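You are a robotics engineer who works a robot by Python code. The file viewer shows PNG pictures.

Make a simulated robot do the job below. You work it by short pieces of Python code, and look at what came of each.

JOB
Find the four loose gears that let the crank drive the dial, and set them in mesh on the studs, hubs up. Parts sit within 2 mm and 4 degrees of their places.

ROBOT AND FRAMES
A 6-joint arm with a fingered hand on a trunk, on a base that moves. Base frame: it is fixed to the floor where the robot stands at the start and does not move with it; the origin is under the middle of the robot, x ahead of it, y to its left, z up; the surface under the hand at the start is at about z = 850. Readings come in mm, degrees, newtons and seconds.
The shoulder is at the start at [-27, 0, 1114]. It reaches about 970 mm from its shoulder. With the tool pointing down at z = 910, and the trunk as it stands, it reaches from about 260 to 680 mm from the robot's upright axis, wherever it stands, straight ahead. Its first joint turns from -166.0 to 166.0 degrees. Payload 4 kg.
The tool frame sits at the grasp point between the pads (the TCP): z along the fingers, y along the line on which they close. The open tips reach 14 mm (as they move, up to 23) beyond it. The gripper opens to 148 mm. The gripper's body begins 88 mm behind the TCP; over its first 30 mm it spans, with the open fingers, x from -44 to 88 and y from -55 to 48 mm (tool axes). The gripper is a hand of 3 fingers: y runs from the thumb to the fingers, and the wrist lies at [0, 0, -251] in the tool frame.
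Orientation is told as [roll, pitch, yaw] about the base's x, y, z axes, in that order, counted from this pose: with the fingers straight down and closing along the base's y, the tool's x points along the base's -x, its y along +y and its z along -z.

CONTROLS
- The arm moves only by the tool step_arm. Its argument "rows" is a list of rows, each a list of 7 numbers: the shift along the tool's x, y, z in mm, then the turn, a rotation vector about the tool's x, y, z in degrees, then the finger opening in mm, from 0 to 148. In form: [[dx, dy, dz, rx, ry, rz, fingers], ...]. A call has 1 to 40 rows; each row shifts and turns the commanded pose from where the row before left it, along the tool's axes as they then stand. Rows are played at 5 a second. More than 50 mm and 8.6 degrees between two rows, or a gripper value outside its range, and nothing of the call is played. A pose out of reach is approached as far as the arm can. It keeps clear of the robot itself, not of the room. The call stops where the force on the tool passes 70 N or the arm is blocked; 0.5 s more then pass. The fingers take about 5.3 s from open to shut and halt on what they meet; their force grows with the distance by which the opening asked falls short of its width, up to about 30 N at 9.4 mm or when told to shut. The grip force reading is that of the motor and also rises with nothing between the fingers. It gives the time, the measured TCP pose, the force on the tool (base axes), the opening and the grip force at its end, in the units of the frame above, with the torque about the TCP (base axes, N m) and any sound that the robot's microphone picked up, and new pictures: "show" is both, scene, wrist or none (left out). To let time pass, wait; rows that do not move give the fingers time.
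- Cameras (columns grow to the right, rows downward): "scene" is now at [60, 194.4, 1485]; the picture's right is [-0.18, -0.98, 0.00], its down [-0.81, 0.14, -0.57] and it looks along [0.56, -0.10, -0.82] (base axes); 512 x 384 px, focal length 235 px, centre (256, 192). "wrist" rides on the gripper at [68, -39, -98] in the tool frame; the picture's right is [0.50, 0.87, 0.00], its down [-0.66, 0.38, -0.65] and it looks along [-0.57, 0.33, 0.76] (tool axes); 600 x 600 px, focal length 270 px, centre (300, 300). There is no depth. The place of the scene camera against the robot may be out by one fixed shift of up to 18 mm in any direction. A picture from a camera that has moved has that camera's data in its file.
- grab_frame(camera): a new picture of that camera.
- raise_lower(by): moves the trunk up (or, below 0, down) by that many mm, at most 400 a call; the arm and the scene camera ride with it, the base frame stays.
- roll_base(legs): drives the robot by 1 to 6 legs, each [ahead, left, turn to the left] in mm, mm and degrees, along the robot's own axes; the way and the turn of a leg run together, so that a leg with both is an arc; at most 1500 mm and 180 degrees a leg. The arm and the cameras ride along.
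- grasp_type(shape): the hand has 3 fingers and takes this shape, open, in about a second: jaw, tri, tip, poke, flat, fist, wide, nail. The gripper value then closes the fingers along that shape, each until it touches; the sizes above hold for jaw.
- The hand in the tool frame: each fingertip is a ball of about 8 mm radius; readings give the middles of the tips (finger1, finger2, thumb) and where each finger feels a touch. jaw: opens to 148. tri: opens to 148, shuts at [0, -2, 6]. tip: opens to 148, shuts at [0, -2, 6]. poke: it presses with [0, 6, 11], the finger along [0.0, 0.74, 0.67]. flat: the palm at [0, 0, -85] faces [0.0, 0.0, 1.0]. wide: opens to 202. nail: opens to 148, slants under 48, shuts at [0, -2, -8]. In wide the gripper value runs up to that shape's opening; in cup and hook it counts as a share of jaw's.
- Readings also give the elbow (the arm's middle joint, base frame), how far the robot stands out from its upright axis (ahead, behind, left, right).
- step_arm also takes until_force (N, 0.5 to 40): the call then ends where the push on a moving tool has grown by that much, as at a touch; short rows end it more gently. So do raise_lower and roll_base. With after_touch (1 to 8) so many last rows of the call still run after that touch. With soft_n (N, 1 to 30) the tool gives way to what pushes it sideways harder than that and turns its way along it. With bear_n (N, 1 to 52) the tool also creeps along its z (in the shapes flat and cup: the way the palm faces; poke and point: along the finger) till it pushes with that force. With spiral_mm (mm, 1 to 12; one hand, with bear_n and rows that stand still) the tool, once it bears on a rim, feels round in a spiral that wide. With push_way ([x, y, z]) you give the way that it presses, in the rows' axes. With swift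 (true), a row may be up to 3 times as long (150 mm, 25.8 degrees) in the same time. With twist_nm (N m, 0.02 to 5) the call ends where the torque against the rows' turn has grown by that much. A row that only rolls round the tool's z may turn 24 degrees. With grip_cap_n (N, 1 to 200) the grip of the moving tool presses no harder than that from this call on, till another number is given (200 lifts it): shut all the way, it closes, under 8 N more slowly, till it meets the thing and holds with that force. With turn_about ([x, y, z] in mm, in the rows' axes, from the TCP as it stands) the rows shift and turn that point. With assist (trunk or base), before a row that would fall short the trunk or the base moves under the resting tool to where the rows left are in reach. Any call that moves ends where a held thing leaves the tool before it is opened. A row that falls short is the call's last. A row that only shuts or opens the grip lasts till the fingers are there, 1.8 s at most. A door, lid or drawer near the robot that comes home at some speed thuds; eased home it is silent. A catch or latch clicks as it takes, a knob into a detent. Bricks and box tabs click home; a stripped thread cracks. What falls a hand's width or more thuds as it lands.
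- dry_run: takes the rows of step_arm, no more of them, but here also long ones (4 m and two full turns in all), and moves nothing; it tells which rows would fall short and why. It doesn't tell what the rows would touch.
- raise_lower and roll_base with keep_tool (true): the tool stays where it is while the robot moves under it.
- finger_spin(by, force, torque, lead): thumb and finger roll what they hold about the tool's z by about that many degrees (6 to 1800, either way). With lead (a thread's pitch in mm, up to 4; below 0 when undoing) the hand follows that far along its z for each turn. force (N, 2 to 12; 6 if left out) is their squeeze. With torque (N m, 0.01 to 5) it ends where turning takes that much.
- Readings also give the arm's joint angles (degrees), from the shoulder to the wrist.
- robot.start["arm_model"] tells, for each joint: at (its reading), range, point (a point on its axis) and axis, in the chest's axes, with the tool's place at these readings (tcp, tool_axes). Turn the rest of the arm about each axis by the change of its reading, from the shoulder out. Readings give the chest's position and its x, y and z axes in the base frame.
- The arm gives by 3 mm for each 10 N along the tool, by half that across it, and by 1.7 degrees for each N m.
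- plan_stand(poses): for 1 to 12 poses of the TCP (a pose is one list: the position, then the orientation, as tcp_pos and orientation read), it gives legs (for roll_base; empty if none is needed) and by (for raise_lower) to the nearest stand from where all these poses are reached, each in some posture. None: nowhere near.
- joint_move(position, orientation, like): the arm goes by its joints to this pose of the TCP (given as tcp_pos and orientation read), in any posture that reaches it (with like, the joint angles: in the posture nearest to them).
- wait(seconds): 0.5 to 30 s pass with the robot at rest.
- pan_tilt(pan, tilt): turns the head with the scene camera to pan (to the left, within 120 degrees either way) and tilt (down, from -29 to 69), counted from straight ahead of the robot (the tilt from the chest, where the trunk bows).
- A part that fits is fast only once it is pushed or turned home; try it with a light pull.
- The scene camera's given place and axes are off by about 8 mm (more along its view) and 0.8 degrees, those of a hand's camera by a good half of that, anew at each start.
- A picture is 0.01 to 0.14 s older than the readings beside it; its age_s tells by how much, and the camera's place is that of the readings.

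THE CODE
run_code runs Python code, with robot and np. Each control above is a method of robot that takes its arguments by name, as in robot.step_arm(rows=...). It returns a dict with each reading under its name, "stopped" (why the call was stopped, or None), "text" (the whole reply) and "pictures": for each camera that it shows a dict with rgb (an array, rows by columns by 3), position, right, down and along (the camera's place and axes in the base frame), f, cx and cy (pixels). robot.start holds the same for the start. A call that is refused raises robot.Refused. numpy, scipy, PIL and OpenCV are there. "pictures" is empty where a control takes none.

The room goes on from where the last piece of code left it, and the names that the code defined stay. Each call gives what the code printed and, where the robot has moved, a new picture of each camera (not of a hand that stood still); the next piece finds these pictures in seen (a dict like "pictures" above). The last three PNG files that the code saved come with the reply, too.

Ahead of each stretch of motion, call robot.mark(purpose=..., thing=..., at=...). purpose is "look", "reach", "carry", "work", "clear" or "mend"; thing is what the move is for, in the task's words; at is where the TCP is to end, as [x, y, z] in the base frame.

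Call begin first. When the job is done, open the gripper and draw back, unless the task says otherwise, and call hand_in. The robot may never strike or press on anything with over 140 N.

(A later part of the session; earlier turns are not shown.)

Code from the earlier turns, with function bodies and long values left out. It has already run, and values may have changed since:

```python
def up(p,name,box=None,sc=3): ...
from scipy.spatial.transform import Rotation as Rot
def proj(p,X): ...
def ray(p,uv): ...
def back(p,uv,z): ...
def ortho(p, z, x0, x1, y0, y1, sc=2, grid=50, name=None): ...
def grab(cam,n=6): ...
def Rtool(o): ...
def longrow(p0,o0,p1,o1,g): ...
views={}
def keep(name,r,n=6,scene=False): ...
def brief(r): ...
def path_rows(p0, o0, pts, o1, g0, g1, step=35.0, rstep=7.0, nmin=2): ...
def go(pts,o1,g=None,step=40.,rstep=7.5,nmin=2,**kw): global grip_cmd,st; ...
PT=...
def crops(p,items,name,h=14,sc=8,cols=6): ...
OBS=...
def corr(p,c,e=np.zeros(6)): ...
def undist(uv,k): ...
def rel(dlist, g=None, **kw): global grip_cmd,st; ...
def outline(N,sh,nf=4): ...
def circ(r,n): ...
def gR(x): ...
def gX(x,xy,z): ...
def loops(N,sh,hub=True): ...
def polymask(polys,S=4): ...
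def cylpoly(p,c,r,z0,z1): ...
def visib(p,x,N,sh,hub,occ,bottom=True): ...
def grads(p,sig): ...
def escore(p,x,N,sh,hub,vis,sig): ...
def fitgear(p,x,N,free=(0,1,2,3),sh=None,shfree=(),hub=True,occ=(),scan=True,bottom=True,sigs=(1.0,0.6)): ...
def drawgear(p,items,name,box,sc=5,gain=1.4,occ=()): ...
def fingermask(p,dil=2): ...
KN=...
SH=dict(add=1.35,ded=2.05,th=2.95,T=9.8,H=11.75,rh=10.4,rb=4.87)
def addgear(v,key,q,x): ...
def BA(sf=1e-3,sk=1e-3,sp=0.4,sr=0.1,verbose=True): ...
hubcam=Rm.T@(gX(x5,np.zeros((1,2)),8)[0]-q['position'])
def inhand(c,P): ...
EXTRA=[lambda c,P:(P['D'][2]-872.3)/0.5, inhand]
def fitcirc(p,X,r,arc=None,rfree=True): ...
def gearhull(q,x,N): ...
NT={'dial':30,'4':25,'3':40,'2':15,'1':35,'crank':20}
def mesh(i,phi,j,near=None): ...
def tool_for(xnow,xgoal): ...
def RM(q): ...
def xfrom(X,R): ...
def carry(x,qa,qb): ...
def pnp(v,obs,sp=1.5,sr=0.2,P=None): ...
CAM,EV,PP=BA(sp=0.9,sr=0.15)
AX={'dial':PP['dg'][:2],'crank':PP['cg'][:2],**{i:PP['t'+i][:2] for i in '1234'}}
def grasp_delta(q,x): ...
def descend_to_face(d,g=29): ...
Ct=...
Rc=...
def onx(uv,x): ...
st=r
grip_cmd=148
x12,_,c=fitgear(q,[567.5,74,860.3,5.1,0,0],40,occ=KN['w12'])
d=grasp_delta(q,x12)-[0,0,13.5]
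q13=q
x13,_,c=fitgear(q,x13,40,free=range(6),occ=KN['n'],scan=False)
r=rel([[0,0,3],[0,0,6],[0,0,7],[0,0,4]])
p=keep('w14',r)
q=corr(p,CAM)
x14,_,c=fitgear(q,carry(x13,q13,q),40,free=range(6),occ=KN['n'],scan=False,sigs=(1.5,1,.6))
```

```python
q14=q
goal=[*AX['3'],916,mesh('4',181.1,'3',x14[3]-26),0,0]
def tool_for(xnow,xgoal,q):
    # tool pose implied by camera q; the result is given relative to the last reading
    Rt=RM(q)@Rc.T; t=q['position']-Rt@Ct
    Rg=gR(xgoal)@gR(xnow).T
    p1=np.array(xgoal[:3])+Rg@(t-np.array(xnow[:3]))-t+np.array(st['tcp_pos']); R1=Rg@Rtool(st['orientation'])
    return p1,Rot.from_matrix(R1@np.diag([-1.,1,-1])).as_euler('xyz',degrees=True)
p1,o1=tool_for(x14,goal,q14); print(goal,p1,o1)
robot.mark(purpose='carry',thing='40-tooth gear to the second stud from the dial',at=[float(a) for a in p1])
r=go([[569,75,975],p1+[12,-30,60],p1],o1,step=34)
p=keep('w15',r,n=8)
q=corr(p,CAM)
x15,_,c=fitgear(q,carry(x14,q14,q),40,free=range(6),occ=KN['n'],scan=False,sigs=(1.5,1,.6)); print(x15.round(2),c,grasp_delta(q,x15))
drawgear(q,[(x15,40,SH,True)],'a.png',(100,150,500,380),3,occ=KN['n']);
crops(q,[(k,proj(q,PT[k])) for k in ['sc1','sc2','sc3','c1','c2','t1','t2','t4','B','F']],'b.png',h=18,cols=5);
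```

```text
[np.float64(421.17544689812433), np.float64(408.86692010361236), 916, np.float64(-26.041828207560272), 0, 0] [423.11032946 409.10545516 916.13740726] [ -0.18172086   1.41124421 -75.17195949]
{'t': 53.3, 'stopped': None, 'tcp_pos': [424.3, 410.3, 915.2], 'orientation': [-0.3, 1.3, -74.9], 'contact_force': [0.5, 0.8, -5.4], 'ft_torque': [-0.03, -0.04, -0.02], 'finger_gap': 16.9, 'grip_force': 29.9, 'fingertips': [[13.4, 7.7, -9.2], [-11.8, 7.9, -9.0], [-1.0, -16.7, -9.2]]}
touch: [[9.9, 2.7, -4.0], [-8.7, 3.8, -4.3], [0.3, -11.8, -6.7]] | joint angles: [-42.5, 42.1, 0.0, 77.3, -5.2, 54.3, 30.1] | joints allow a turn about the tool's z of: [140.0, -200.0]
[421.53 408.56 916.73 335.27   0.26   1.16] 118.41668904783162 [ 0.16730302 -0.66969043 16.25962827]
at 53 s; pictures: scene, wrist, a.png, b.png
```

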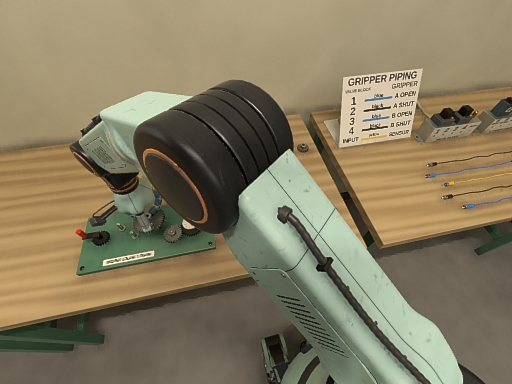

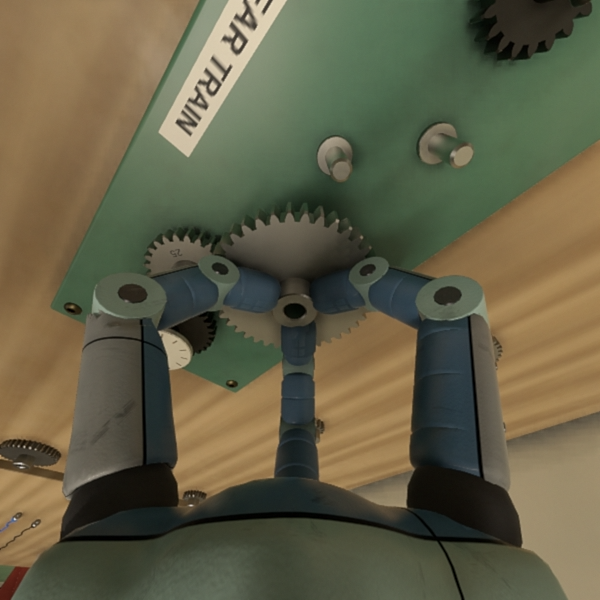

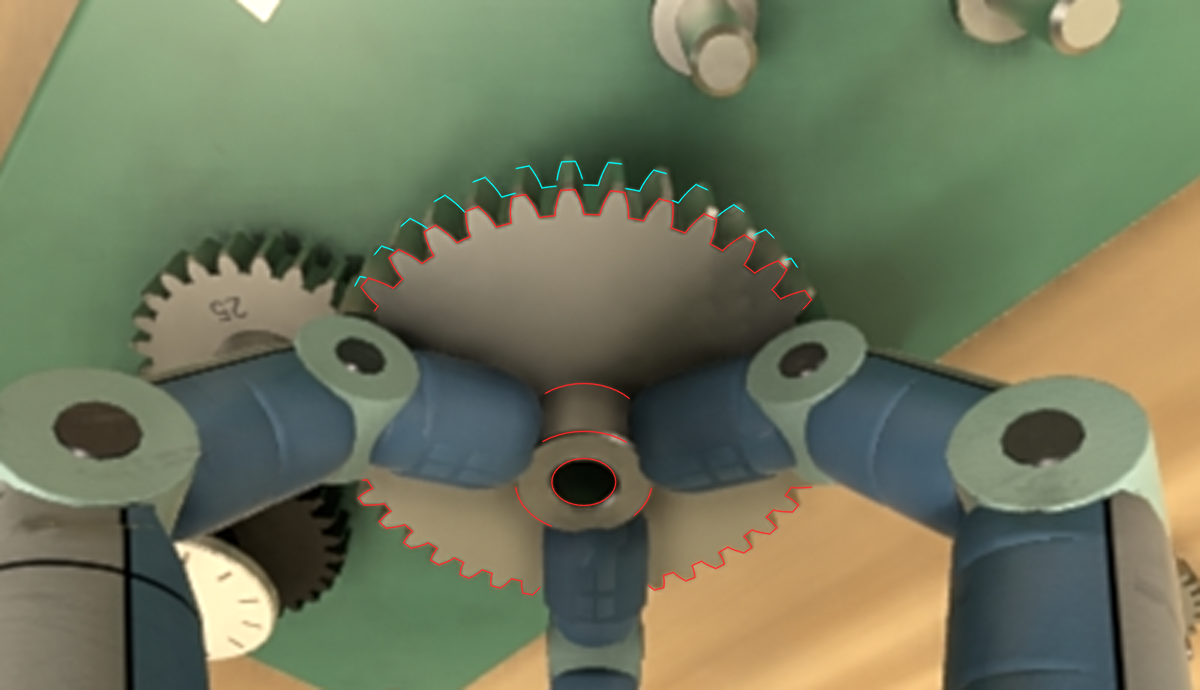

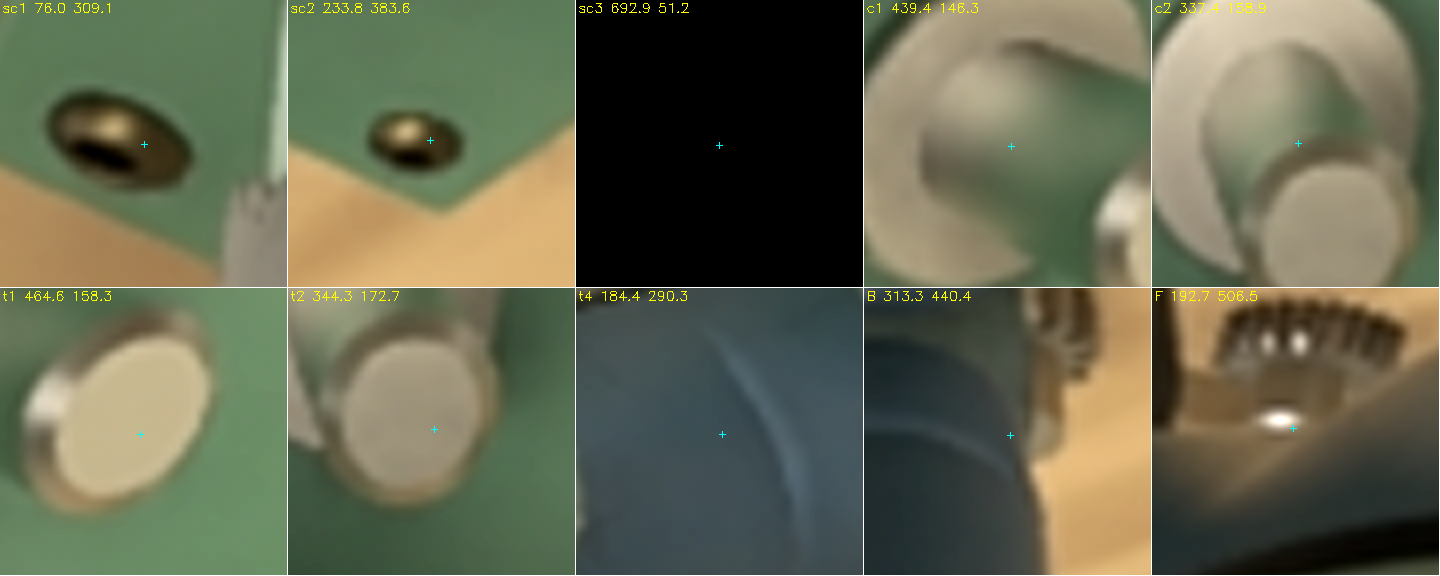

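```python
ob={'sc1':(73.0,308.7),'sc2':(231.9,383.7),'t1':(462.0,155.7),'t2':(341.2,170.2)}
q15a=q
e=pnp('w15',ob); q=corr(views['w15'],CAM,e)
for k in ['c1','c2']:
    X,r_=fitcirc(q,PT[k],8.9); print(k,(X-PT[k]).round(2),r_); ob[k]=tuple(proj(q,X))
xh=carry(x15,q15a,q)
occ=[gearhull(q,xh,40)]+KN['n']
x4,_,c=fitgear(q,[*AX['4'],881,181.1,0,0],25,occ=occ); print('g4',x4.round(2),c)
xc15,_,c=fitgear(q,[*AX['crank'],881,19.2,0,0],20,hub=False); print('crank',xc15.round(2),c)
ob['g4']=tuple(proj(q,x4[:3])); ob['cg']=tuple(proj(q,xc15[:3])); PT['g4']=[*AX['4'],881]
drawgear(q,[(x4,25,SH,True)],'a.png',(130,210,250,300),7,occ=occ);
drawgear(q,[(xc15,20,SH,False)],'b.png',(450,0,600,80),7,gain=2.5);
OBS['w15']=ob
EXTRA.append(lambda c,P:np.r_[(P['g4']-P['t4'])[:2]/0.25,(P['g4'][2]-P['dg'][2])/0.5])
qa=q
CAM,EV,PP=BA(sp=0.9,sr=0.15); PT.update({k:list(v) for k,v in PP.items()})
AX={'dial':PP['dg'][:2],'crank':PP['cg'][:2],**{i:PP['t'+i][:2] for i in '1234'}}
for a,b in [('cg','t1'),('t1','t2'),('t2','t3'),('t3','t4'),('t4','dg')]: print(a,b,np.linalg.norm((PP[a]-PP[b])[:2]).round(2))
q=corr(views['w15'],CAM,EV['w15']); q15=q
x15=carry(xh,qa,q); x4=carry(x4,qa,q); print('held',x15.round(2),'g4',x4.round(2),'want',AX['3'],mesh('4',x4[3],'3',x15[3]))
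```

```text
pnp w15 [ 1.78  0.03 -0.03  0.14  0.04  0.  ] {'sc1': [-0.1, -0.0], 'sc2': [0.2, -0.1], 't1': [0.0, 0.0], 't2': [-0.0, 0.1]}
c1 [0.27 0.12 0.  ] 8.853405193817729
c2 [0.1  0.06 0.  ] 8.722514996322683
g4 [385.58 353.6  879.61 181.61   0.     0.  ] 143.49462431711066
crank [407.99 549.23 880.01  19.58   0.     0.  ] 129.66684503786522
cost 26.4 cam [ 0.74 -2.28 -7.12  0.24  0.17 -0.14 -0.   -0.  ] sd [0.53 0.79 0.76 0.11 0.11 0.12 0.   0.  ]
w0 [-0.66 -0.34  0.37 -0.01 -0.04  0.  ] {'B': (-0.2, 0.1), 'D0': (0.0, -0.0), 'sc1': (0.1, -0.2), 'sc2': (0.1, 0.0), 'sc3': (0.1, 0.2), 'sc4': (-0.0, -0.0), 'dial': (0.0, 0.2), 't1': (0.1, -0.1), 't2': (0.1, -0.0), 't3': (0.0, -0.2), 't4': (-0.3, -0.1)}
w1 [ 0.28 -0.41 -0.8   0.09 -0.07 -0.05] {'A': (-0.0, -0.0), 'B': (0.1, 0.2), 'C': (-0.3, 0.1), 'E': (0.2, -0.2), 'sc1': (0.1, -0.2), 'sc2': (0.0, 0.1), 'sc3': (0.1, -0.3), 'dial': (-0.3, 0.4), 't1': (0.0, -0.1)}
w2 [ 0.34 -1.01  0.5  -0.06  0.15  0.06] {'B': (0.0, -0.0), 'C': (0.2, -0.1), 'D': (-0.2, 0.3), 'F': (-0.1, -0.2)}
w3 [-0.22  0.43  0.39 -0.01  0.01  0.04] {'D': (0.1, -0.1), 'E': (-0.1, 0.1)}
w4 [-0.35  0.3  -0.01 -0.02  0.03  0.04] {'D': (0.0, -0.1), 'E': (-0.0, 0.1)}
w6 [-1.29  0.84 -0.44  0.1   0.   -0.01] {'sc1': (-0.1, 0.1), 'sc3': (-0.0, 0.1), 't1': (0.2, 0.1), 't2': (0.2, -0.1), 't3': (0.2, 0.0), 't4': (-0.3, -0.1), 'dial': (-0.2, -0.5), 'c1': (-0.1, 0.3), 'c2': (-0.1, -0.0), 'c3': (-0.0, -0.1), 'c4': (0.1, -0.1), 'B': (-0.0, -0.1), 'F': (0.3, 0.4), 'dg': (0.1, -0.1), 'cg': (-0.1, 0.1)}
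w7 [ 0.93  0.13  0.26 -0.01 -0.08 -0.02] {'sc1': (0.1, 0.2), 'c1': (0.2, 0.2), 'c2': (-0.2, 0.1), 'c3': (-0.0, 0.3), 't1': (-0.1, -0.3), 't2': (0.1, -0.2), 'sc2': (-0.1, -0.0), 'B': (0.0, -0.1), 'F': (-0.2, -0.1), 'dg': (0.1, 0.0)}
w15 [ 0.95  0.07 -0.16  0.06  0.02  0.01] {'sc1': (-0.0, -0.0), 'sc2': (0.1, -0.1), 't1': (0.2, 0.1), 't2': (0.1, 0.1), 'c1': (-0.2, -0.1), 'c2': (-0.1, -0.0), 'g4': (0.0, -0.0), 'cg': (-0.0, -0.0)}
A [622.9 436.2 872.3] [1.6 1.3 0.5]
B [622.8 236.1 872.3] [1.1 0.8 0.5]
C [567.7  74.5 872.3] [1.1 0.7 0.5]
D [415.6 -28.9 872.3] [0.8 0.7 0.5]
D0 [381.9  25.8 872.3] [1.  0.9 0.5]
E [ 389.  -103.2  872.3] [0.8 1.1 0.5]
F [ 665.6 -114.2  872.3] [1.7 1.4 0.5]
c1 [431.2 499.  870.9] [0.9 0.7 0.9]
c2 [400.1 459.9 871. ] [0.8 0.7 0.9]
c3 [420.4 409.  870.9] [0.8 0.7 0.9]
c4 [384.7 355.  871. ] [0.7 0.6 0.9]
cg [406.6 548.5 881.3] [0.9 0.8 0.9]
dg [400.  302.  881.3] [0.7 0.6 0.9]
dial [400.  302.3 899.6] [0.7 0.6 0.9]
g4 [384.6 354.9 881.4] [0.7 0.7 0.9]
sc1 [341.6 255.7 867.4] [0.6 0.6 0.8]
sc2 [483.3 259.6 867.4] [0.8 0.7 0.8]
sc3 [475.  592.4 867.4] [1.2 1.1 0.8]
sc4 [332.4 587.3 867.4] [1.2 1.4 0.8]
t1 [431.2 499.  896.5] [0.9 0.7 0.9]
t2 [400.1 459.9 896.5] [0.8 0.7 0.9]
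t3 [420.4 409.  896.5] [0.8 0.7 0.9]
t4 [384.7 355.  896.5] [0.7 0.6 0.9]
cg t1 55.26
t1 t2 49.98
t2 t3 54.82
t3 t4 64.75
t4 dg 55.1
held [422.47 408.9  916.59 335.36   0.37   1.24] g4 [384.86 353.58 879.75 181.7   -0.04   0.04] want [420.4045328  408.95836595] 333.73893668428013
at 53 s; pictures: a.png, b.png
```

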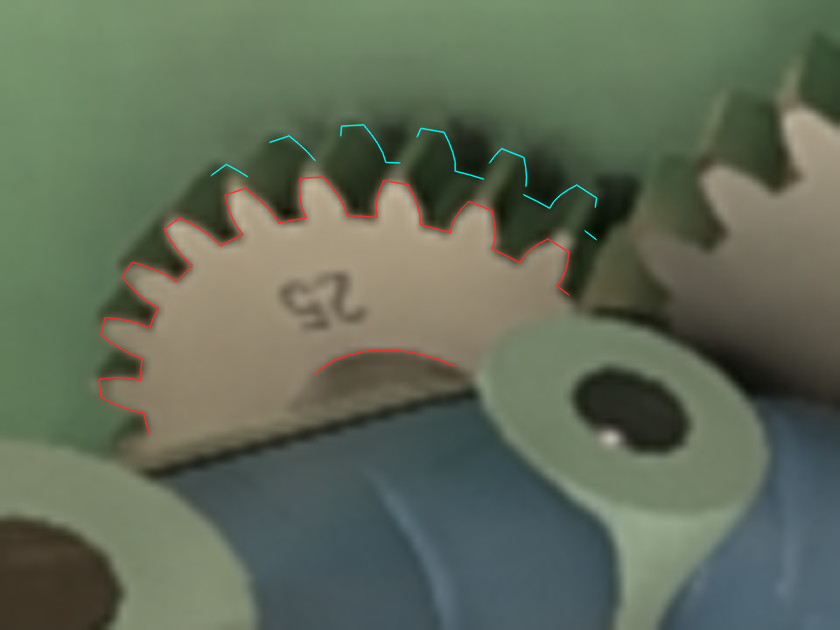

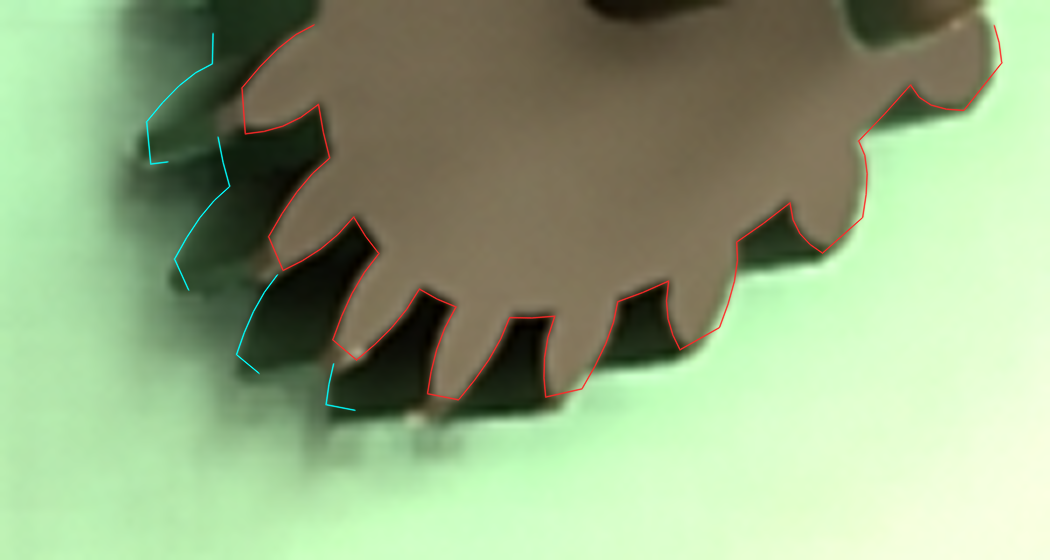

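```python
def unbias(x,q,k=0.007):
    x=np.array(x,float); x[:3]=q['position']+(x[:3]-q['position'])*(1-k); return x
def insert(x,q,stud,phi,uf=4.,zs=881.3):
    global st
    Rt=RM(q)@Rc.T; t=q['position']-Rt@Ct
    g0=np.array(x,float); g1=np.array([*AX[stud],zs+28.5,phi,0,0])
    G=[g0+(g1-g0)*np.array([a,a,b,a,a,a]) for a,b in [(.3,.2),(.75,.55),(1,.85),(1,1)]]
    for dz in [1.2]*5+[2.3]*3+[1.3]*14: G.append(G[-1]-[0,0,dz,0,0,0])
    rows=[];Rp,tp=Rt,t
    for g in G:
        Rg=gR(g)@gR(g0).T; tn=g[:3]+Rg@(t-g0[:3]); Rn=Rg@Rt
        rows.append([float(a) for a in list(Rp.T@(tn-tp))+list(Rot.from_matrix(Rp.T@Rn).as_rotvec(degrees=True))+[grip_cmd]]); Rp,tp=Rn,tn
    print('face z by row',{i+1:round(float(g[2]),1) for i,g in enumerate(G)})
    r=robot.step_arm(rows=rows,until_force=uf); st=r; brief(r); return r
xh=unbias(x15,q15); print(xh)
robot.mark(purpose='carry',thing='40-tooth gear onto its stud, in mesh with the 25-tooth gear',at=[422.5,409.5,881])
r=insert(xh,q15,'3',333.8)
p=keep('w16',r)
up(p,'a.png',(100,150,500,380),3.5)
```

```text
[422.07548039 409.31327569 917.31745031 335.3612358    0.36510408   1.23647555]
face z by row {1: 915.8, 2: 913.2, 3: 910.9, 4: 909.8, 5: 908.6, 6: 907.4, 7: 906.2, 8: 905.0, 9: 903.8, 10: 901.5, 11: 899.2, 12: 896.9, 13: 895.6, 14: 894.3, 15: 893.0, 16: 891.7, 17: 890.4, 18: 889.1, 19: 887.8, 20: 886.5, 21: 885.2, 22: 883.9, 23: 882.6, 24: 881.3, 25: 880.0, 26: 878.7}
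{'t': 59.2, 'stopped': "stopped in row 26: the force on the tool changed by as much as was asked; the commanded pose now lies on the row's line, as far along as the tool got", 'tcp_pos': [422.6, 408.5, 878.5], 'orientation': [1.1, 0.7, -76.6], 'contact_force': [-0.2, -0.2, -3.1], 'ft_torque': [0.02, 0.03, 0.0], 'finger_gap': 16.9, 'grip_force': 30.2, 'fingertips': [[13.4, 7.7, -9.2], [-11.8, 7.9, -9.0], [-1.0, -16.7, -9.2]]}
touch: [[10.7, 3.2, -4.1], [-9.1, 3.9, -4.1], [-0.3, -12.3, -5.6]] | joint angles: [-42.7, 44.5, 0.0, 79.4, -7.2, 49.1, 33.7] | joints allow a turn about the tool's z of: [140.0, -200.0] | stopped in row 26: the force on the tool changed by as much as was asked; the commanded pose now lies on the row's line, as far along as the tool got
at 59 s; pictures: scene, wrist, a.png
```

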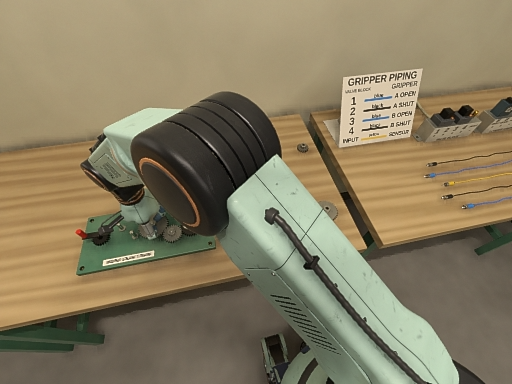

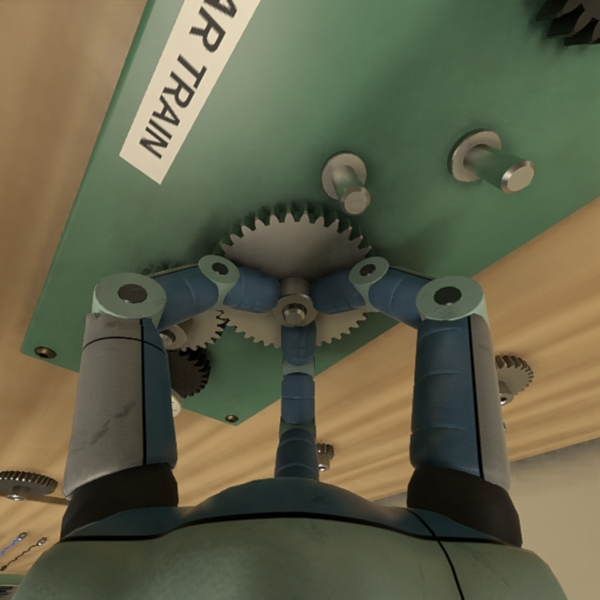

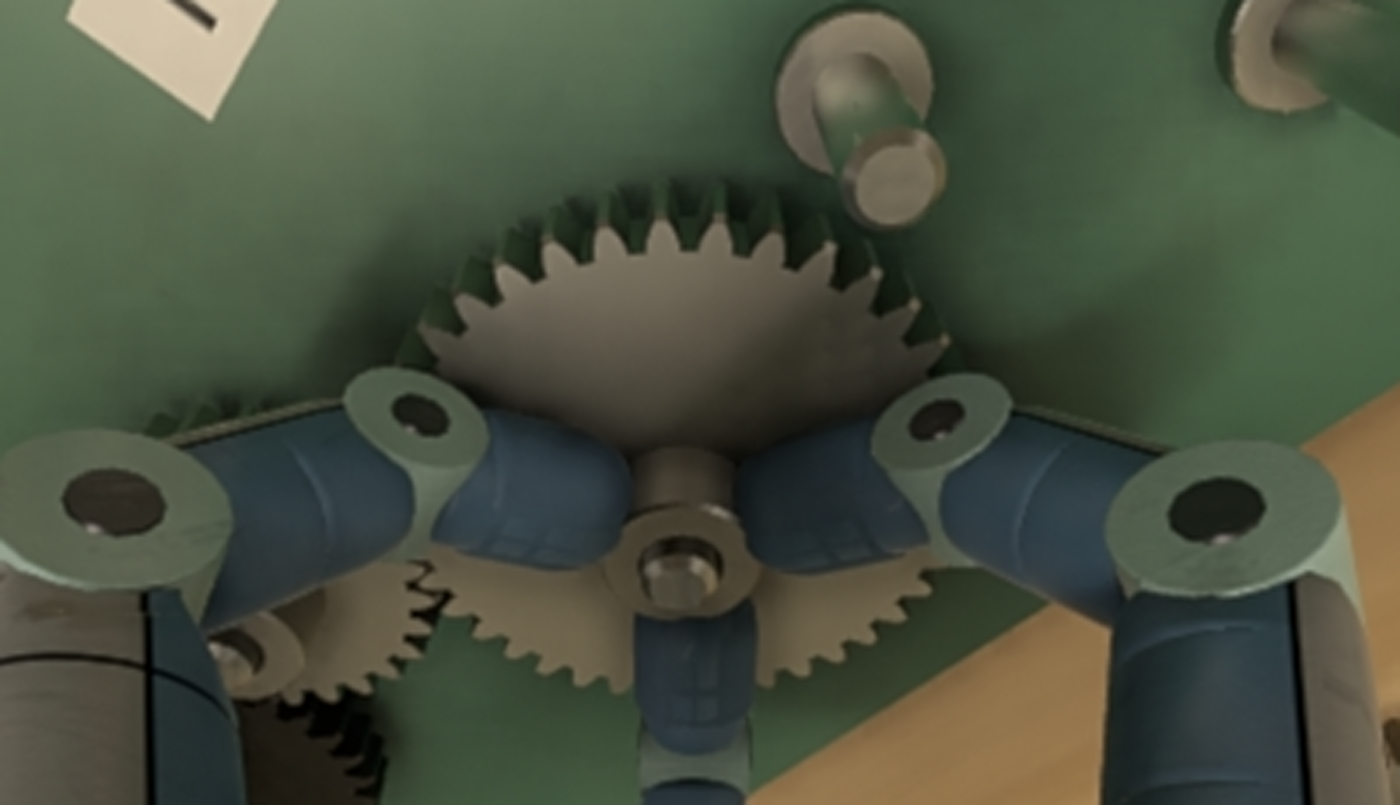

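```python
print('phase 3',carry(x15,q15,corr(views['w16'],CAM)).round(2))
robot.mark(purpose='clear',thing='40-tooth gear',at=[422.5,409,879])
r=rel([[0,0,0.6,0,30]])
print(r['finger_gap'])
if r['finger_gap']<27: r=rel([[0,0,0,0,30]])
robot.mark(purpose='reach',thing='15-tooth loose gear',at=[624.5,236.5,886])
r=go([[422.5,409,985],[600,255,975],[624.5,236.5,925],[624.5,236.5,886]],[0,0,-58],g=30,step=38)
p=keep('w17',r,scene=True)
q=corr(p,CAM)
for N in [14,15,16]:
    x,_,c=fitgear(q,[623,236,860.3,0,0,0],N,occ=KN['w12']); print(N,x.round(2),c,grasp_delta(q,x))
    if N==15: xB=x
drawgear(q,[(xB,15,SH,True)],'a.png',(250,215,350,305),8,occ=KN['w12']);
up(views['w17_s'],'b.png',(70,190,230,280),8)
```

```text
phase 3 [420.35 409.55 879.72 333.6   -0.1   -0.06]
{'t': 60.3, 'stopped': None, 'tcp_pos': [421.7, 409.4, 880.1], 'orientation': [1.1, 0.7, -76.6], 'contact_force': [0.1, 0.3, 0.8], 'ft_torque': [0.01, -0.01, 0.0], 'finger_gap': 30.3, 'grip_force': 0.1, 'fingertips': [[19.9, 12.7, -8.1], [-19.2, 12.3, -9.2], [0.4, -22.7, -8.4]]}
touch: [-, -, [0.1, -24.6, 0.5]] | joint angles: [-42.7, 44.4, 0.0, 79.4, -7.2, 49.2, 33.6] | joints allow a turn about the tool's z of: [140.0, -200.0]
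30.3
{'t': 63.5, 'stopped': None, 'tcp_pos': [625.0, 236.3, 885.3], 'orientation': [0.2, 0.2, -58.4], 'contact_force': [-1.1, 0.3, 0.7], 'ft_torque': [0.0, 0.02, 0.01], 'finger_gap': 30.5, 'grip_force': 0.1, 'fingertips': [[19.9, 12.7, -8.1], [-19.2, 12.3, -9.2], [0.4, -22.7, -8.4]]}
joint angles: [-20.2, 58.7, 0.0, 45.5, -2.9, 68.1, -10.6] | joints allow a turn about the tool's z of: [180.0, -160.0]
14 [619.3  236.09 864.09  10.17   0.     0.  ] 104.67767632036353 [-3.08586258  1.37834361 -5.91109418]
15 [622.29 234.56 859.98  19.83   0.     0.  ] 115.27804132192516 [ -0.1018241   -0.15544632 -10.02154025]
16 [625.11 233.04 856.41   5.88   0.     0.  ] 100.44046868507843 [  2.72476485  -1.67445512 -13.5889297 ]
at 64 s; pictures: scene, wrist, a.png, b.png
```

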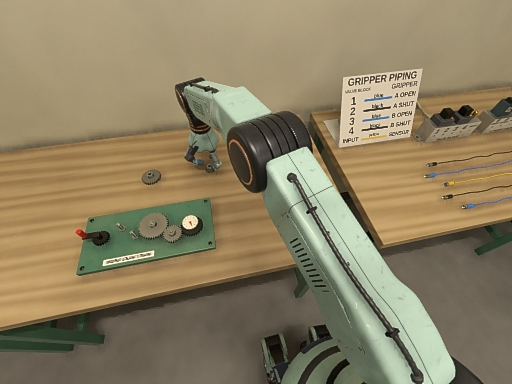

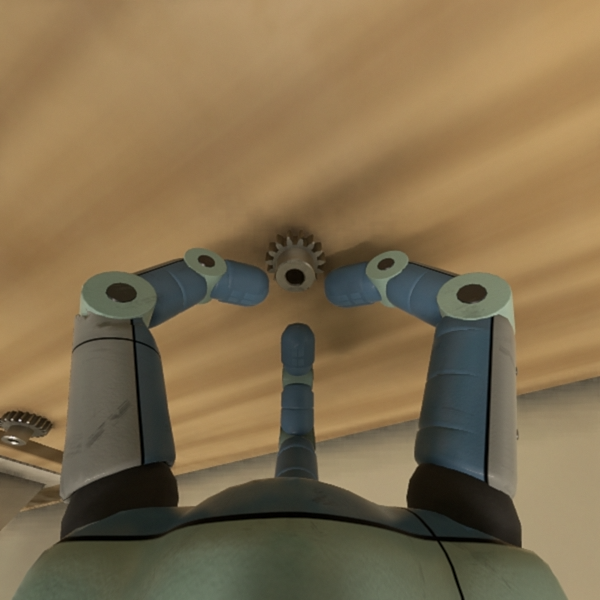

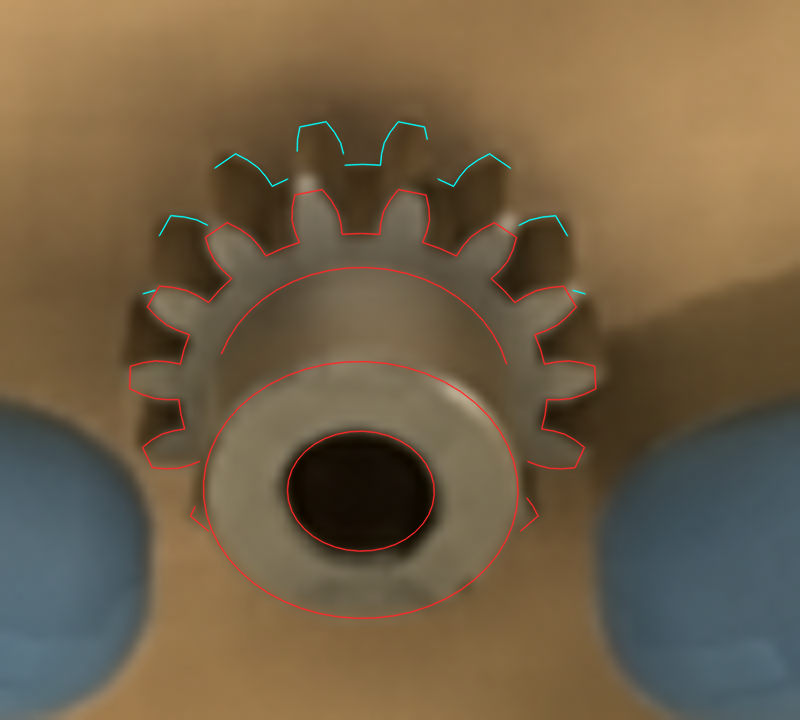

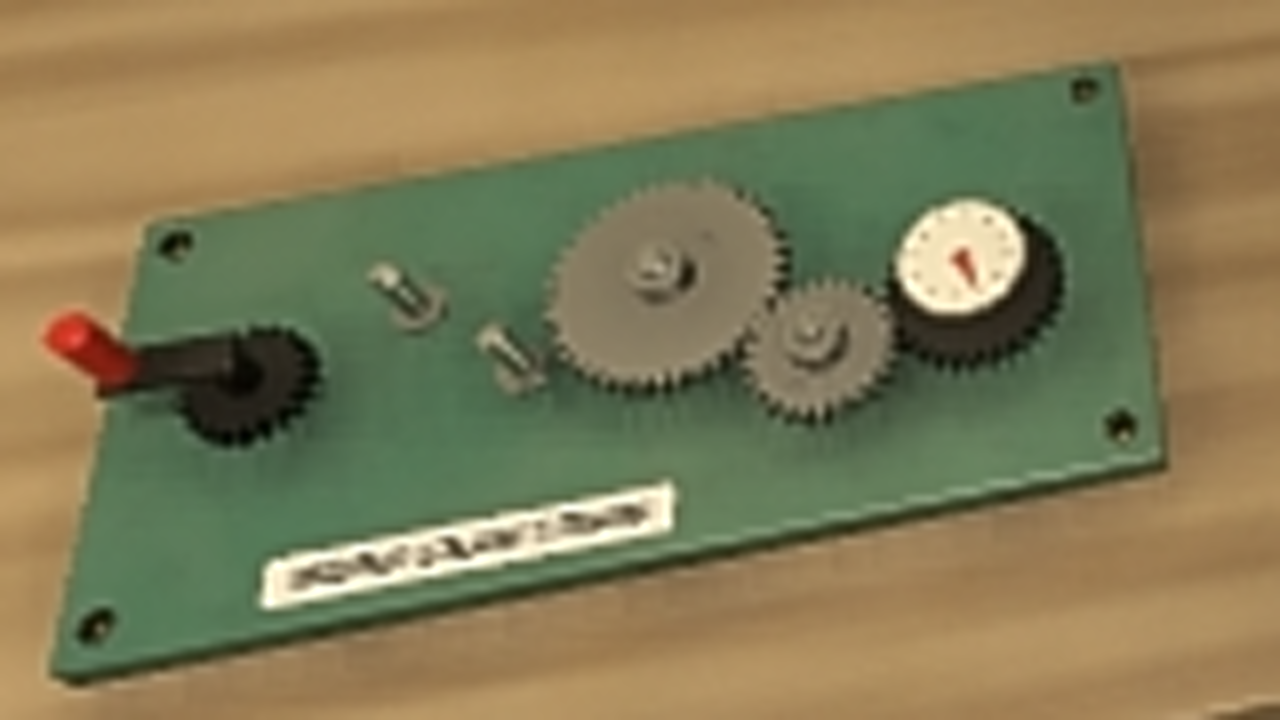

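```python
d=grasp_delta(q,xB)-[0,-0.5,14.4]; print(d)
robot.mark(purpose='reach',thing='15-tooth loose gear',at=[float(a) for a in np.array(st['tcp_pos'])+d])
r=rel([list(d*a) for a in [.12,.2,.21,.2,.15,.08,.04]],until_force=4)
if not r['stopped'] or r['tcp_pos'][2]<864:
    r=rel([[0,0,0,0,0],[0,0,0,0,0],[0,0,0,0,0]],bear_n=3)
p=keep('w18',r)
q=corr(p,CAM); q18=q
x18,_,c=fitgear(q,np.r_[q['position']+RM(q)@hubcam+[0,0,-8.4+15.5],xB[3:]],15,occ=KN['n'])
print(x18.round(2),c)
x18b,_,c=fitgear(q,x18,15,free=range(6),occ=KN['n'],scan=False); print(x18b.round(2),c,grasp_delta(q,x18))
drawgear(q,[(x18,15,SH,True)],'a.png',(240,235,350,345),8,occ=KN['n']);
```

```text
[ -0.1018241    0.34455368 -24.42154025]
{'t': 65.2, 'stopped': None, 'tcp_pos': [624.3, 236.8, 860.4], 'orientation': [0.1, 0.2, -58.4], 'contact_force': [-0.3, 0.1, -0.2], 'ft_torque': [-0.01, 0.0, -0.01], 'finger_gap': 30.5, 'grip_force': 0.0, 'fingertips': [[19.9, 12.7, -8.1], [-19.2, 12.3, -9.2], [0.4, -22.7, -8.4]]}
joint angles: [-20.1, 60.7, 0.0, 45.7, -3.0, 66.0, -10.6] | joints allow a turn about the tool's z of: [180.0, -160.0]
{'t': 67.2, 'stopped': None, 'tcp_pos': [624.8, 235.9, 858.9], 'orientation': [0.0, 0.0, -58.4], 'contact_force': [-0.2, 0.1, 1.6], 'ft_torque': [0.01, 0.0, -0.01], 'finger_gap': 16.5, 'grip_force': 29.9, 'fingertips': [[14.0, 8.2, -9.2], [-12.2, 8.0, -8.5], [0.6, -15.6, -9.0]]}
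mean force: [0.12, -0.27, 3.06] | touch: [[10.5, 4.0, -4.0], [-6.9, 6.2, -5.2], [-0.4, -9.4, -5.4]] | joint angles: [-20.0, 60.8, 0.0, 45.7, -2.9, 65.9, -10.6] | joints allow a turn about the tool's z of: [180.0, -160.0]
[624.11 236.35 860.05  26.22   0.     0.  ] 114.6377996113495
[624.33 236.28 859.67  26.49   0.75   1.02] 116.16877889412491 [ 1.83902882  0.50019472 16.31967516]
at 67 s; pictures: scene, wrist, a.png
```

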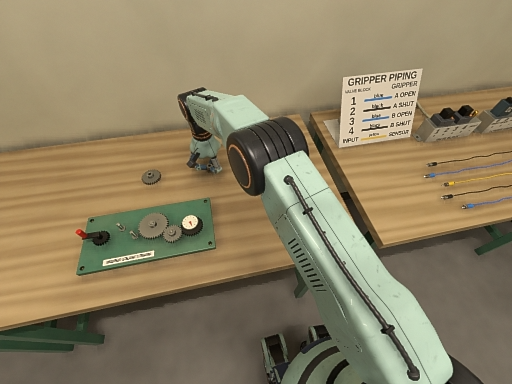

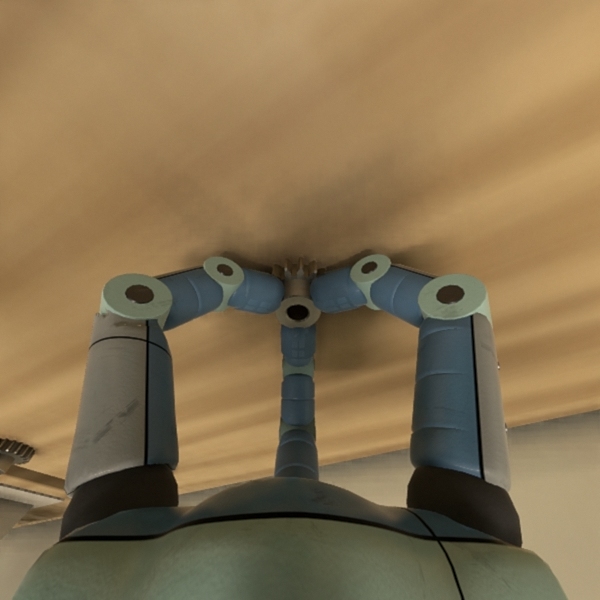

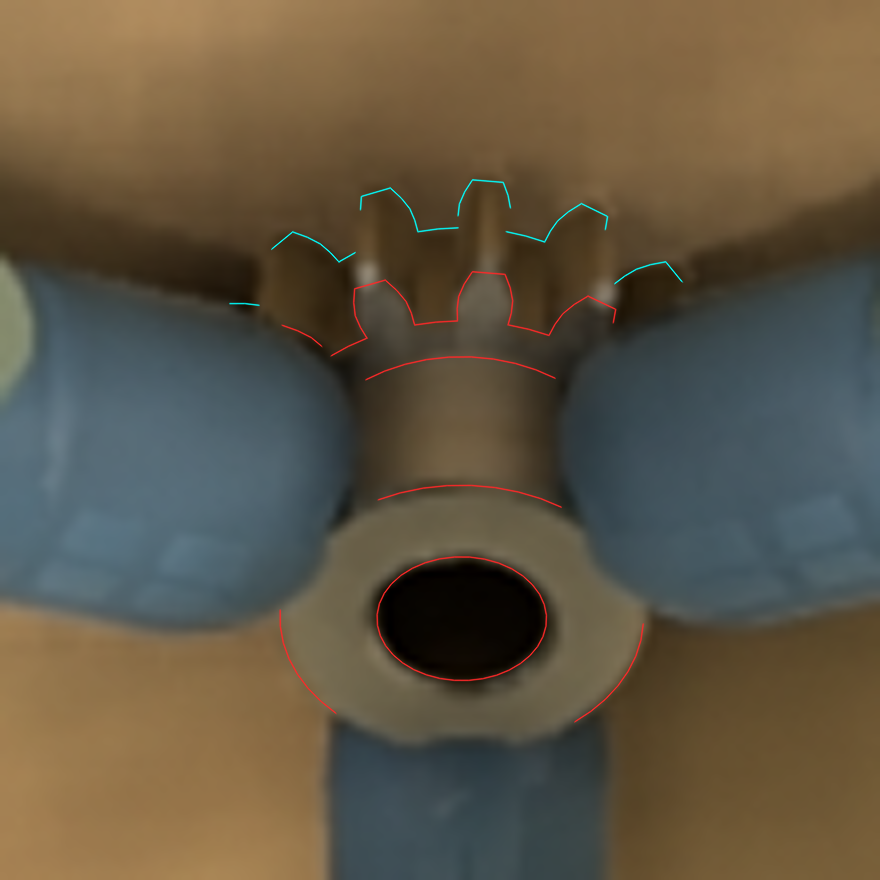

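```python
goal=[*AX['2'],916,mesh('3',333.7,'2',x18[3]+14),0,0]
p1,o1=tool_for(unbias(x18,q18),goal,q18); print(goal,p1,o1)
robot.mark(purpose='carry',thing='15-tooth gear to the third stud from the dial',at=[float(a) for a in p1])
t0=np.array(st['tcp_pos'])
r=go([t0+[0,0,110],p1+[20,-20,60],p1],o1,step=34)
p=keep('w19',r,n=8)
q=corr(p,CAM); q19a=q
x19,_,c=fitgear(q,carry(x18,q18,q),15,occ=KN['n'],scan=False,sigs=(1.5,1,.6)); print(x19.round(2),c,grasp_delta(q,x19))
x19b,_,c=fitgear(q,x19,15,free=range(6),occ=KN['n'],scan=False); print(x19b.round(2),c)
drawgear(q,[(x19,15,SH,True)],'a.png',(240,235,350,345),8,occ=KN['n']);
crops(q,[(k,proj(q,PT[k])) for k in ['sc1','sc2','sc3','c1','t1','t3','t4','dial']],'b.png',h=22,cols=4);
```

```text
[np.float64(400.1086978631855), np.float64(459.88750391094555), 916, np.float64(47.80207468157144), 0, 0] [401.27779818 459.45966309 914.14105853] [  0.           0.         -36.82278443]
{'t': 71.0, 'stopped': None, 'tcp_pos': [399.2, 459.2, 912.8], 'orientation': [0.1, 0.2, -36.2], 'contact_force': [-0.6, -0.7, -1.7], 'ft_torque': [0.01, 0.0, -0.01], 'finger_gap': 16.2, 'grip_force': 29.9, 'fingertips': [[14.0, 8.2, -9.2], [-12.2, 8.0, -8.5], [0.5, -14.8, -9.3]]}
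touch: [[10.2, 4.4, -4.9], [-7.6, 6.3, -4.8], [-0.9, -11.2, -5.4]] | joint angles: [-47.7, 45.6, 0.0, 71.6, -7.0, 57.4, -2.4] | joints allow a turn about the tool's z of: [170.0, -170.0]
[398.55 459.46 916.31  49.74   0.02   0.07] 112.41893534606267 [-0.26834956  1.12604775 17.7887186 ]
[398.46 459.49 916.59  49.84  -0.01  -0.88] 112.81814913564634
at 71 s; pictures: scene, wrist, a.png, b.png
```

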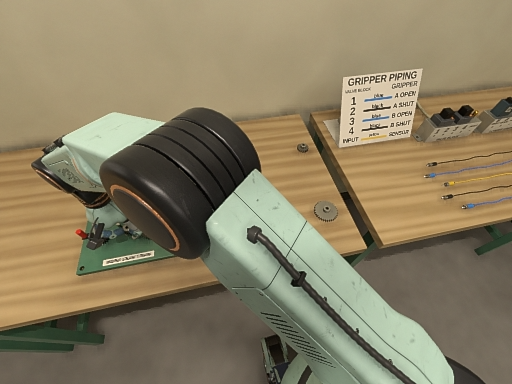

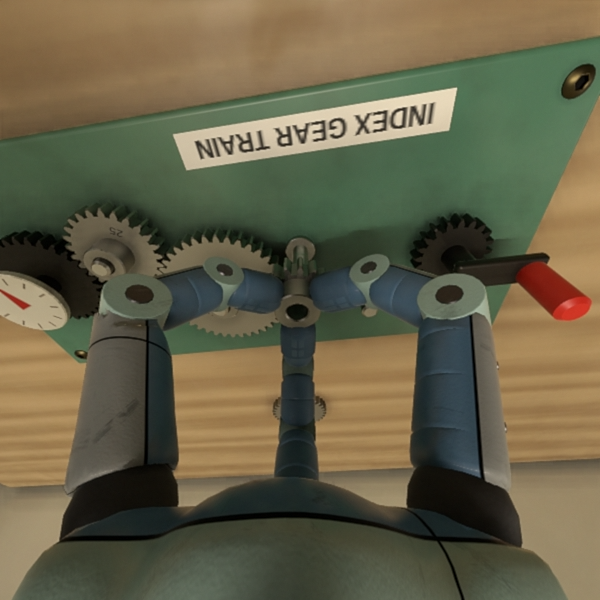

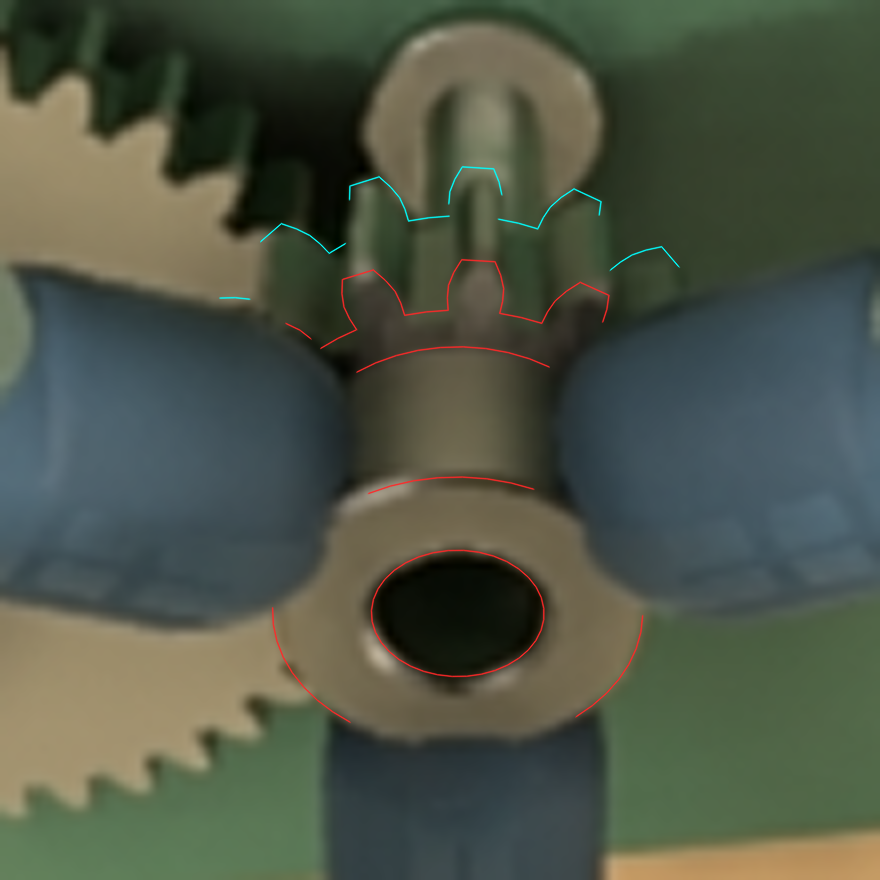

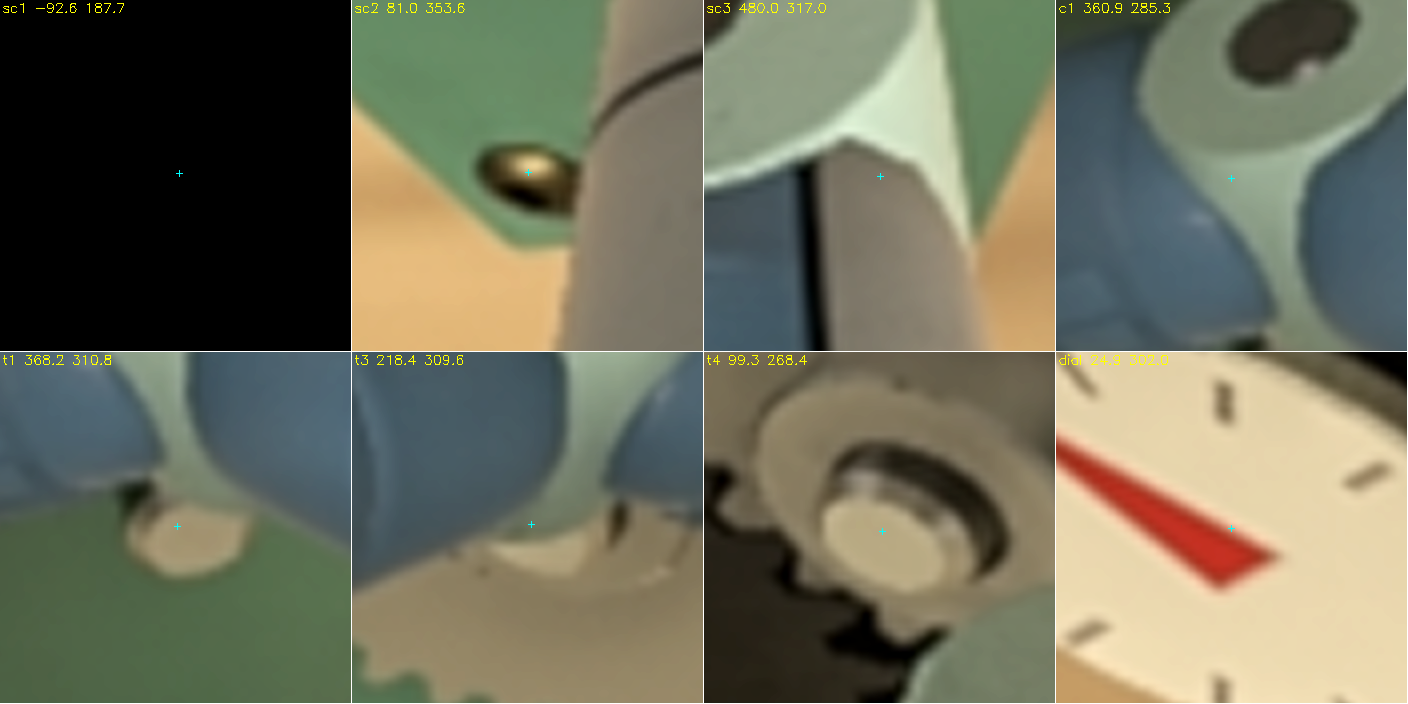

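```python
q=q19a
xp=carry(x18,q18,q); xp[2]-=0.3
x19,_,c=fitgear(q,xp,15,free=(0,1,3),occ=KN['n'],scan=False); print('held',x19.round(2),c,grasp_delta(q,x19))
fo=KN['n']+[[(88,280),(160,280),(175,400),(75,400)],[(415,290),(495,290),(505,400),(412,400)],gearhull(q,x19,15)]
ob={'sc2':(81.4,354.5),'t4':(100.3,268.6)}
X,r_=fitcirc(q,PT['c2'],8.9,arc=(175,115),rfree=False); ob['c2']=tuple(proj(q,X)); print('c2',X.round(2))
F={}
F['3']=fitgear(q,[*AX['3'],880.5,333.7,0,0],40,occ=fo+[[(130,200),(172,200),(165,290),(130,290)]])
F['4']=fitgear(q,[*AX['4'],880.5,181.6,0,0],25,occ=fo)
F['crank']=fitgear(q,[*AX['crank'],880.5,19.5,0,0],20,hub=False,occ=fo+[[(452,258),(550,250),(550,290),(452,290)]])
F['dial']=fitgear(q,[*AX['dial'],880.5,7.5,0,0],30,hub=False,occ=fo+[cylpoly(q,np.array(PT['dial']),23.5,896,900),gearhull(q,F['4'][0],25)])
for k,v in F.items(): print(k,v[0].round(2),round(v[2],1))
ob.update(g3=tuple(proj(q,F['3'][0][:3])),g4=tuple(proj(q,F['4'][0][:3])),cg=tuple(proj(q,F['crank'][0][:3])))
PT['g3']=[*AX['3'],881.3]
drawgear(q,[(F[k][0],NT[k],SH,k in '34') for k in F],'a.png',(0,180,520,360),3,occ=fo)
e=pnp('w19',ob); q19=corr(views['w19'],CAM,e)
xh=unbias(carry(x19,q,q19),q19); print('held',xh.round(2),'stud',AX['2'],back(q19,ob['c2'],PT['c2'][2]))
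PH={k:carry(F[k][0],q,q19)[3] for k in F}; print(PH)
print('from 3:',mesh('3',PH['3'],'2',xh[3]),' from crank:',mesh('1',mesh('crank',PH['crank'],'1'),'2',xh[3]))
```

```text
held [400.39 459.34 914.55  48.37   0.02   0.07] 113.02454760654737 [ 1.56716053  1.00214999 16.03075181]
c2 [400.4  460.9  870.97]
3 [421.32 409.81 881.2  333.71   0.     0.  ] 131.2
4 [385.72 355.02 880.85 195.9    0.     0.  ] 138.5
crank [407.75 549.99 880.35  19.62   0.     0.  ] 127.9
dial [401.43 301.49 880.43  20.14   0.     0.  ] 130.6
pnp w19 [-0.02 -1.3  -0.09  0.12  0.13  0.05] {'sc2': [0.0, -0.0], 't4': [0.4, 0.5], 'c2': [-0.1, 0.3], 'g3': [-0.3, -0.2], 'g4': [-0.3, -0.5], 'cg': [0.2, -0.1]}
held [399.57 458.4  914.96  48.41   0.14   0.19] stud [400.10869786 459.88750391] [399.89792518 459.99365124 870.97484903]
{'3': np.float64(333.75756867977293), '4': np.float64(195.94553366846546), 'crank': np.float64(19.667757316127446), 'dial': np.float64(20.18250704875959)}
from 3: 47.64855820217694  from crank: 47.22673862923271
at 71 s; pictures: a.png
```

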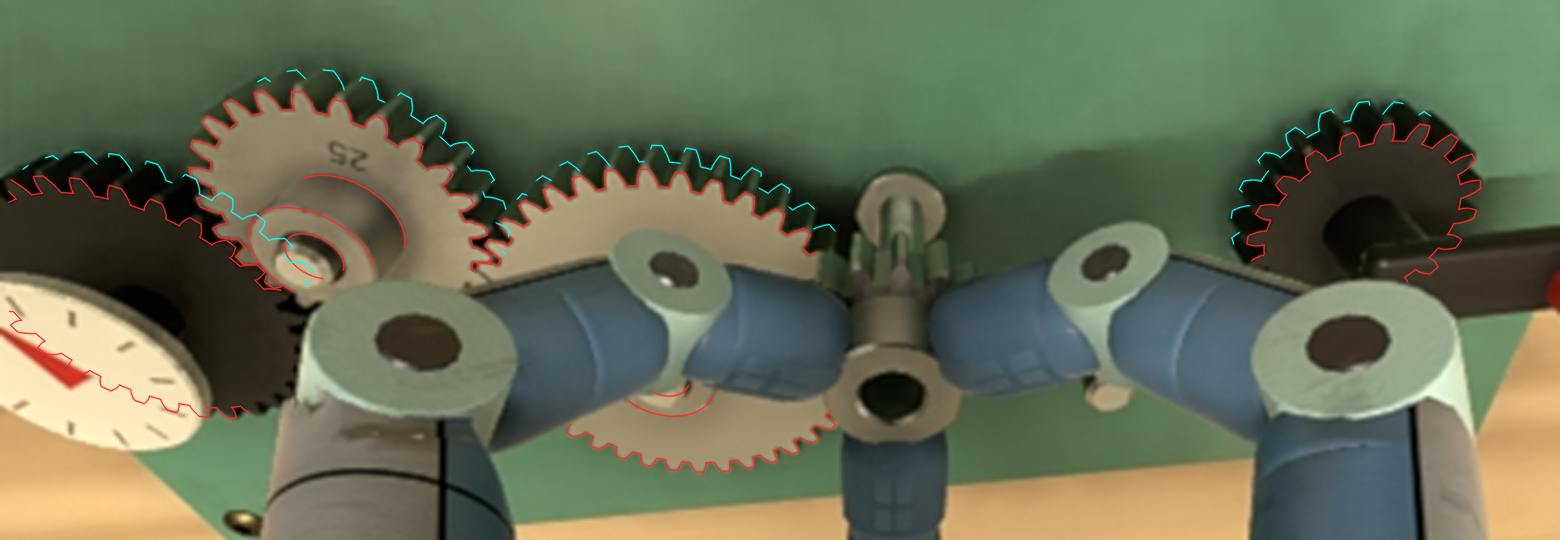

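```python
robot.mark(purpose='carry',thing='15-tooth gear onto its stud, in mesh with the 40-tooth gear',at=[400.5,460.5,879])
r=insert(xh,q19,'2',47.4,uf=3.5)
p=keep('w20',r)
up(p,'a.png',(130,200,470,400),4)
```

```text
face z by row {1: 913.9, 2: 912.1, 3: 910.6, 4: 909.8, 5: 908.6, 6: 907.4, 7: 906.2, 8: 905.0, 9: 903.8, 10: 901.5, 11: 899.2, 12: 896.9, 13: 895.6, 14: 894.3, 15: 893.0, 16: 891.7, 17: 890.4, 18: 889.1, 19: 887.8, 20: 886.5, 21: 885.2, 22: 883.9, 23: 882.6, 24: 881.3, 25: 880.0, 26: 878.7}
{'t': 76.8, 'stopped': "stopped in row 26: the force on the tool changed by as much as was asked; the commanded pose now lies on the row's line, as far along as the tool got", 'tcp_pos': [400.9, 460.7, 879.2], 'orientation': [0.1, 0.1, -37.7], 'contact_force': [0.2, 0.5, 0.5], 'ft_torque': [0.0, -0.01, -0.01], 'finger_gap': 15.7, 'grip_force': 30.1, 'fingertips': [[14.0, 8.2, -9.2], [-12.5, 6.2, -8.8], [0.5, -14.8, -9.3]]}
touch: [[10.2, 4.4, -4.5], [-6.7, 5.1, -4.1], [-1.1, -10.3, -5.7]] | joint angles: [-47.4, 48.8, 0.0, 71.5, -7.2, 54.4, -0.9] | joints allow a turn about the tool's z of: [170.0, -170.0] | stopped in row 26: the force on the tool changed by as much as was asked; the commanded pose now lies on the row's line, as far along as the tool got
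at 77 s; pictures: scene, wrist, a.png
```

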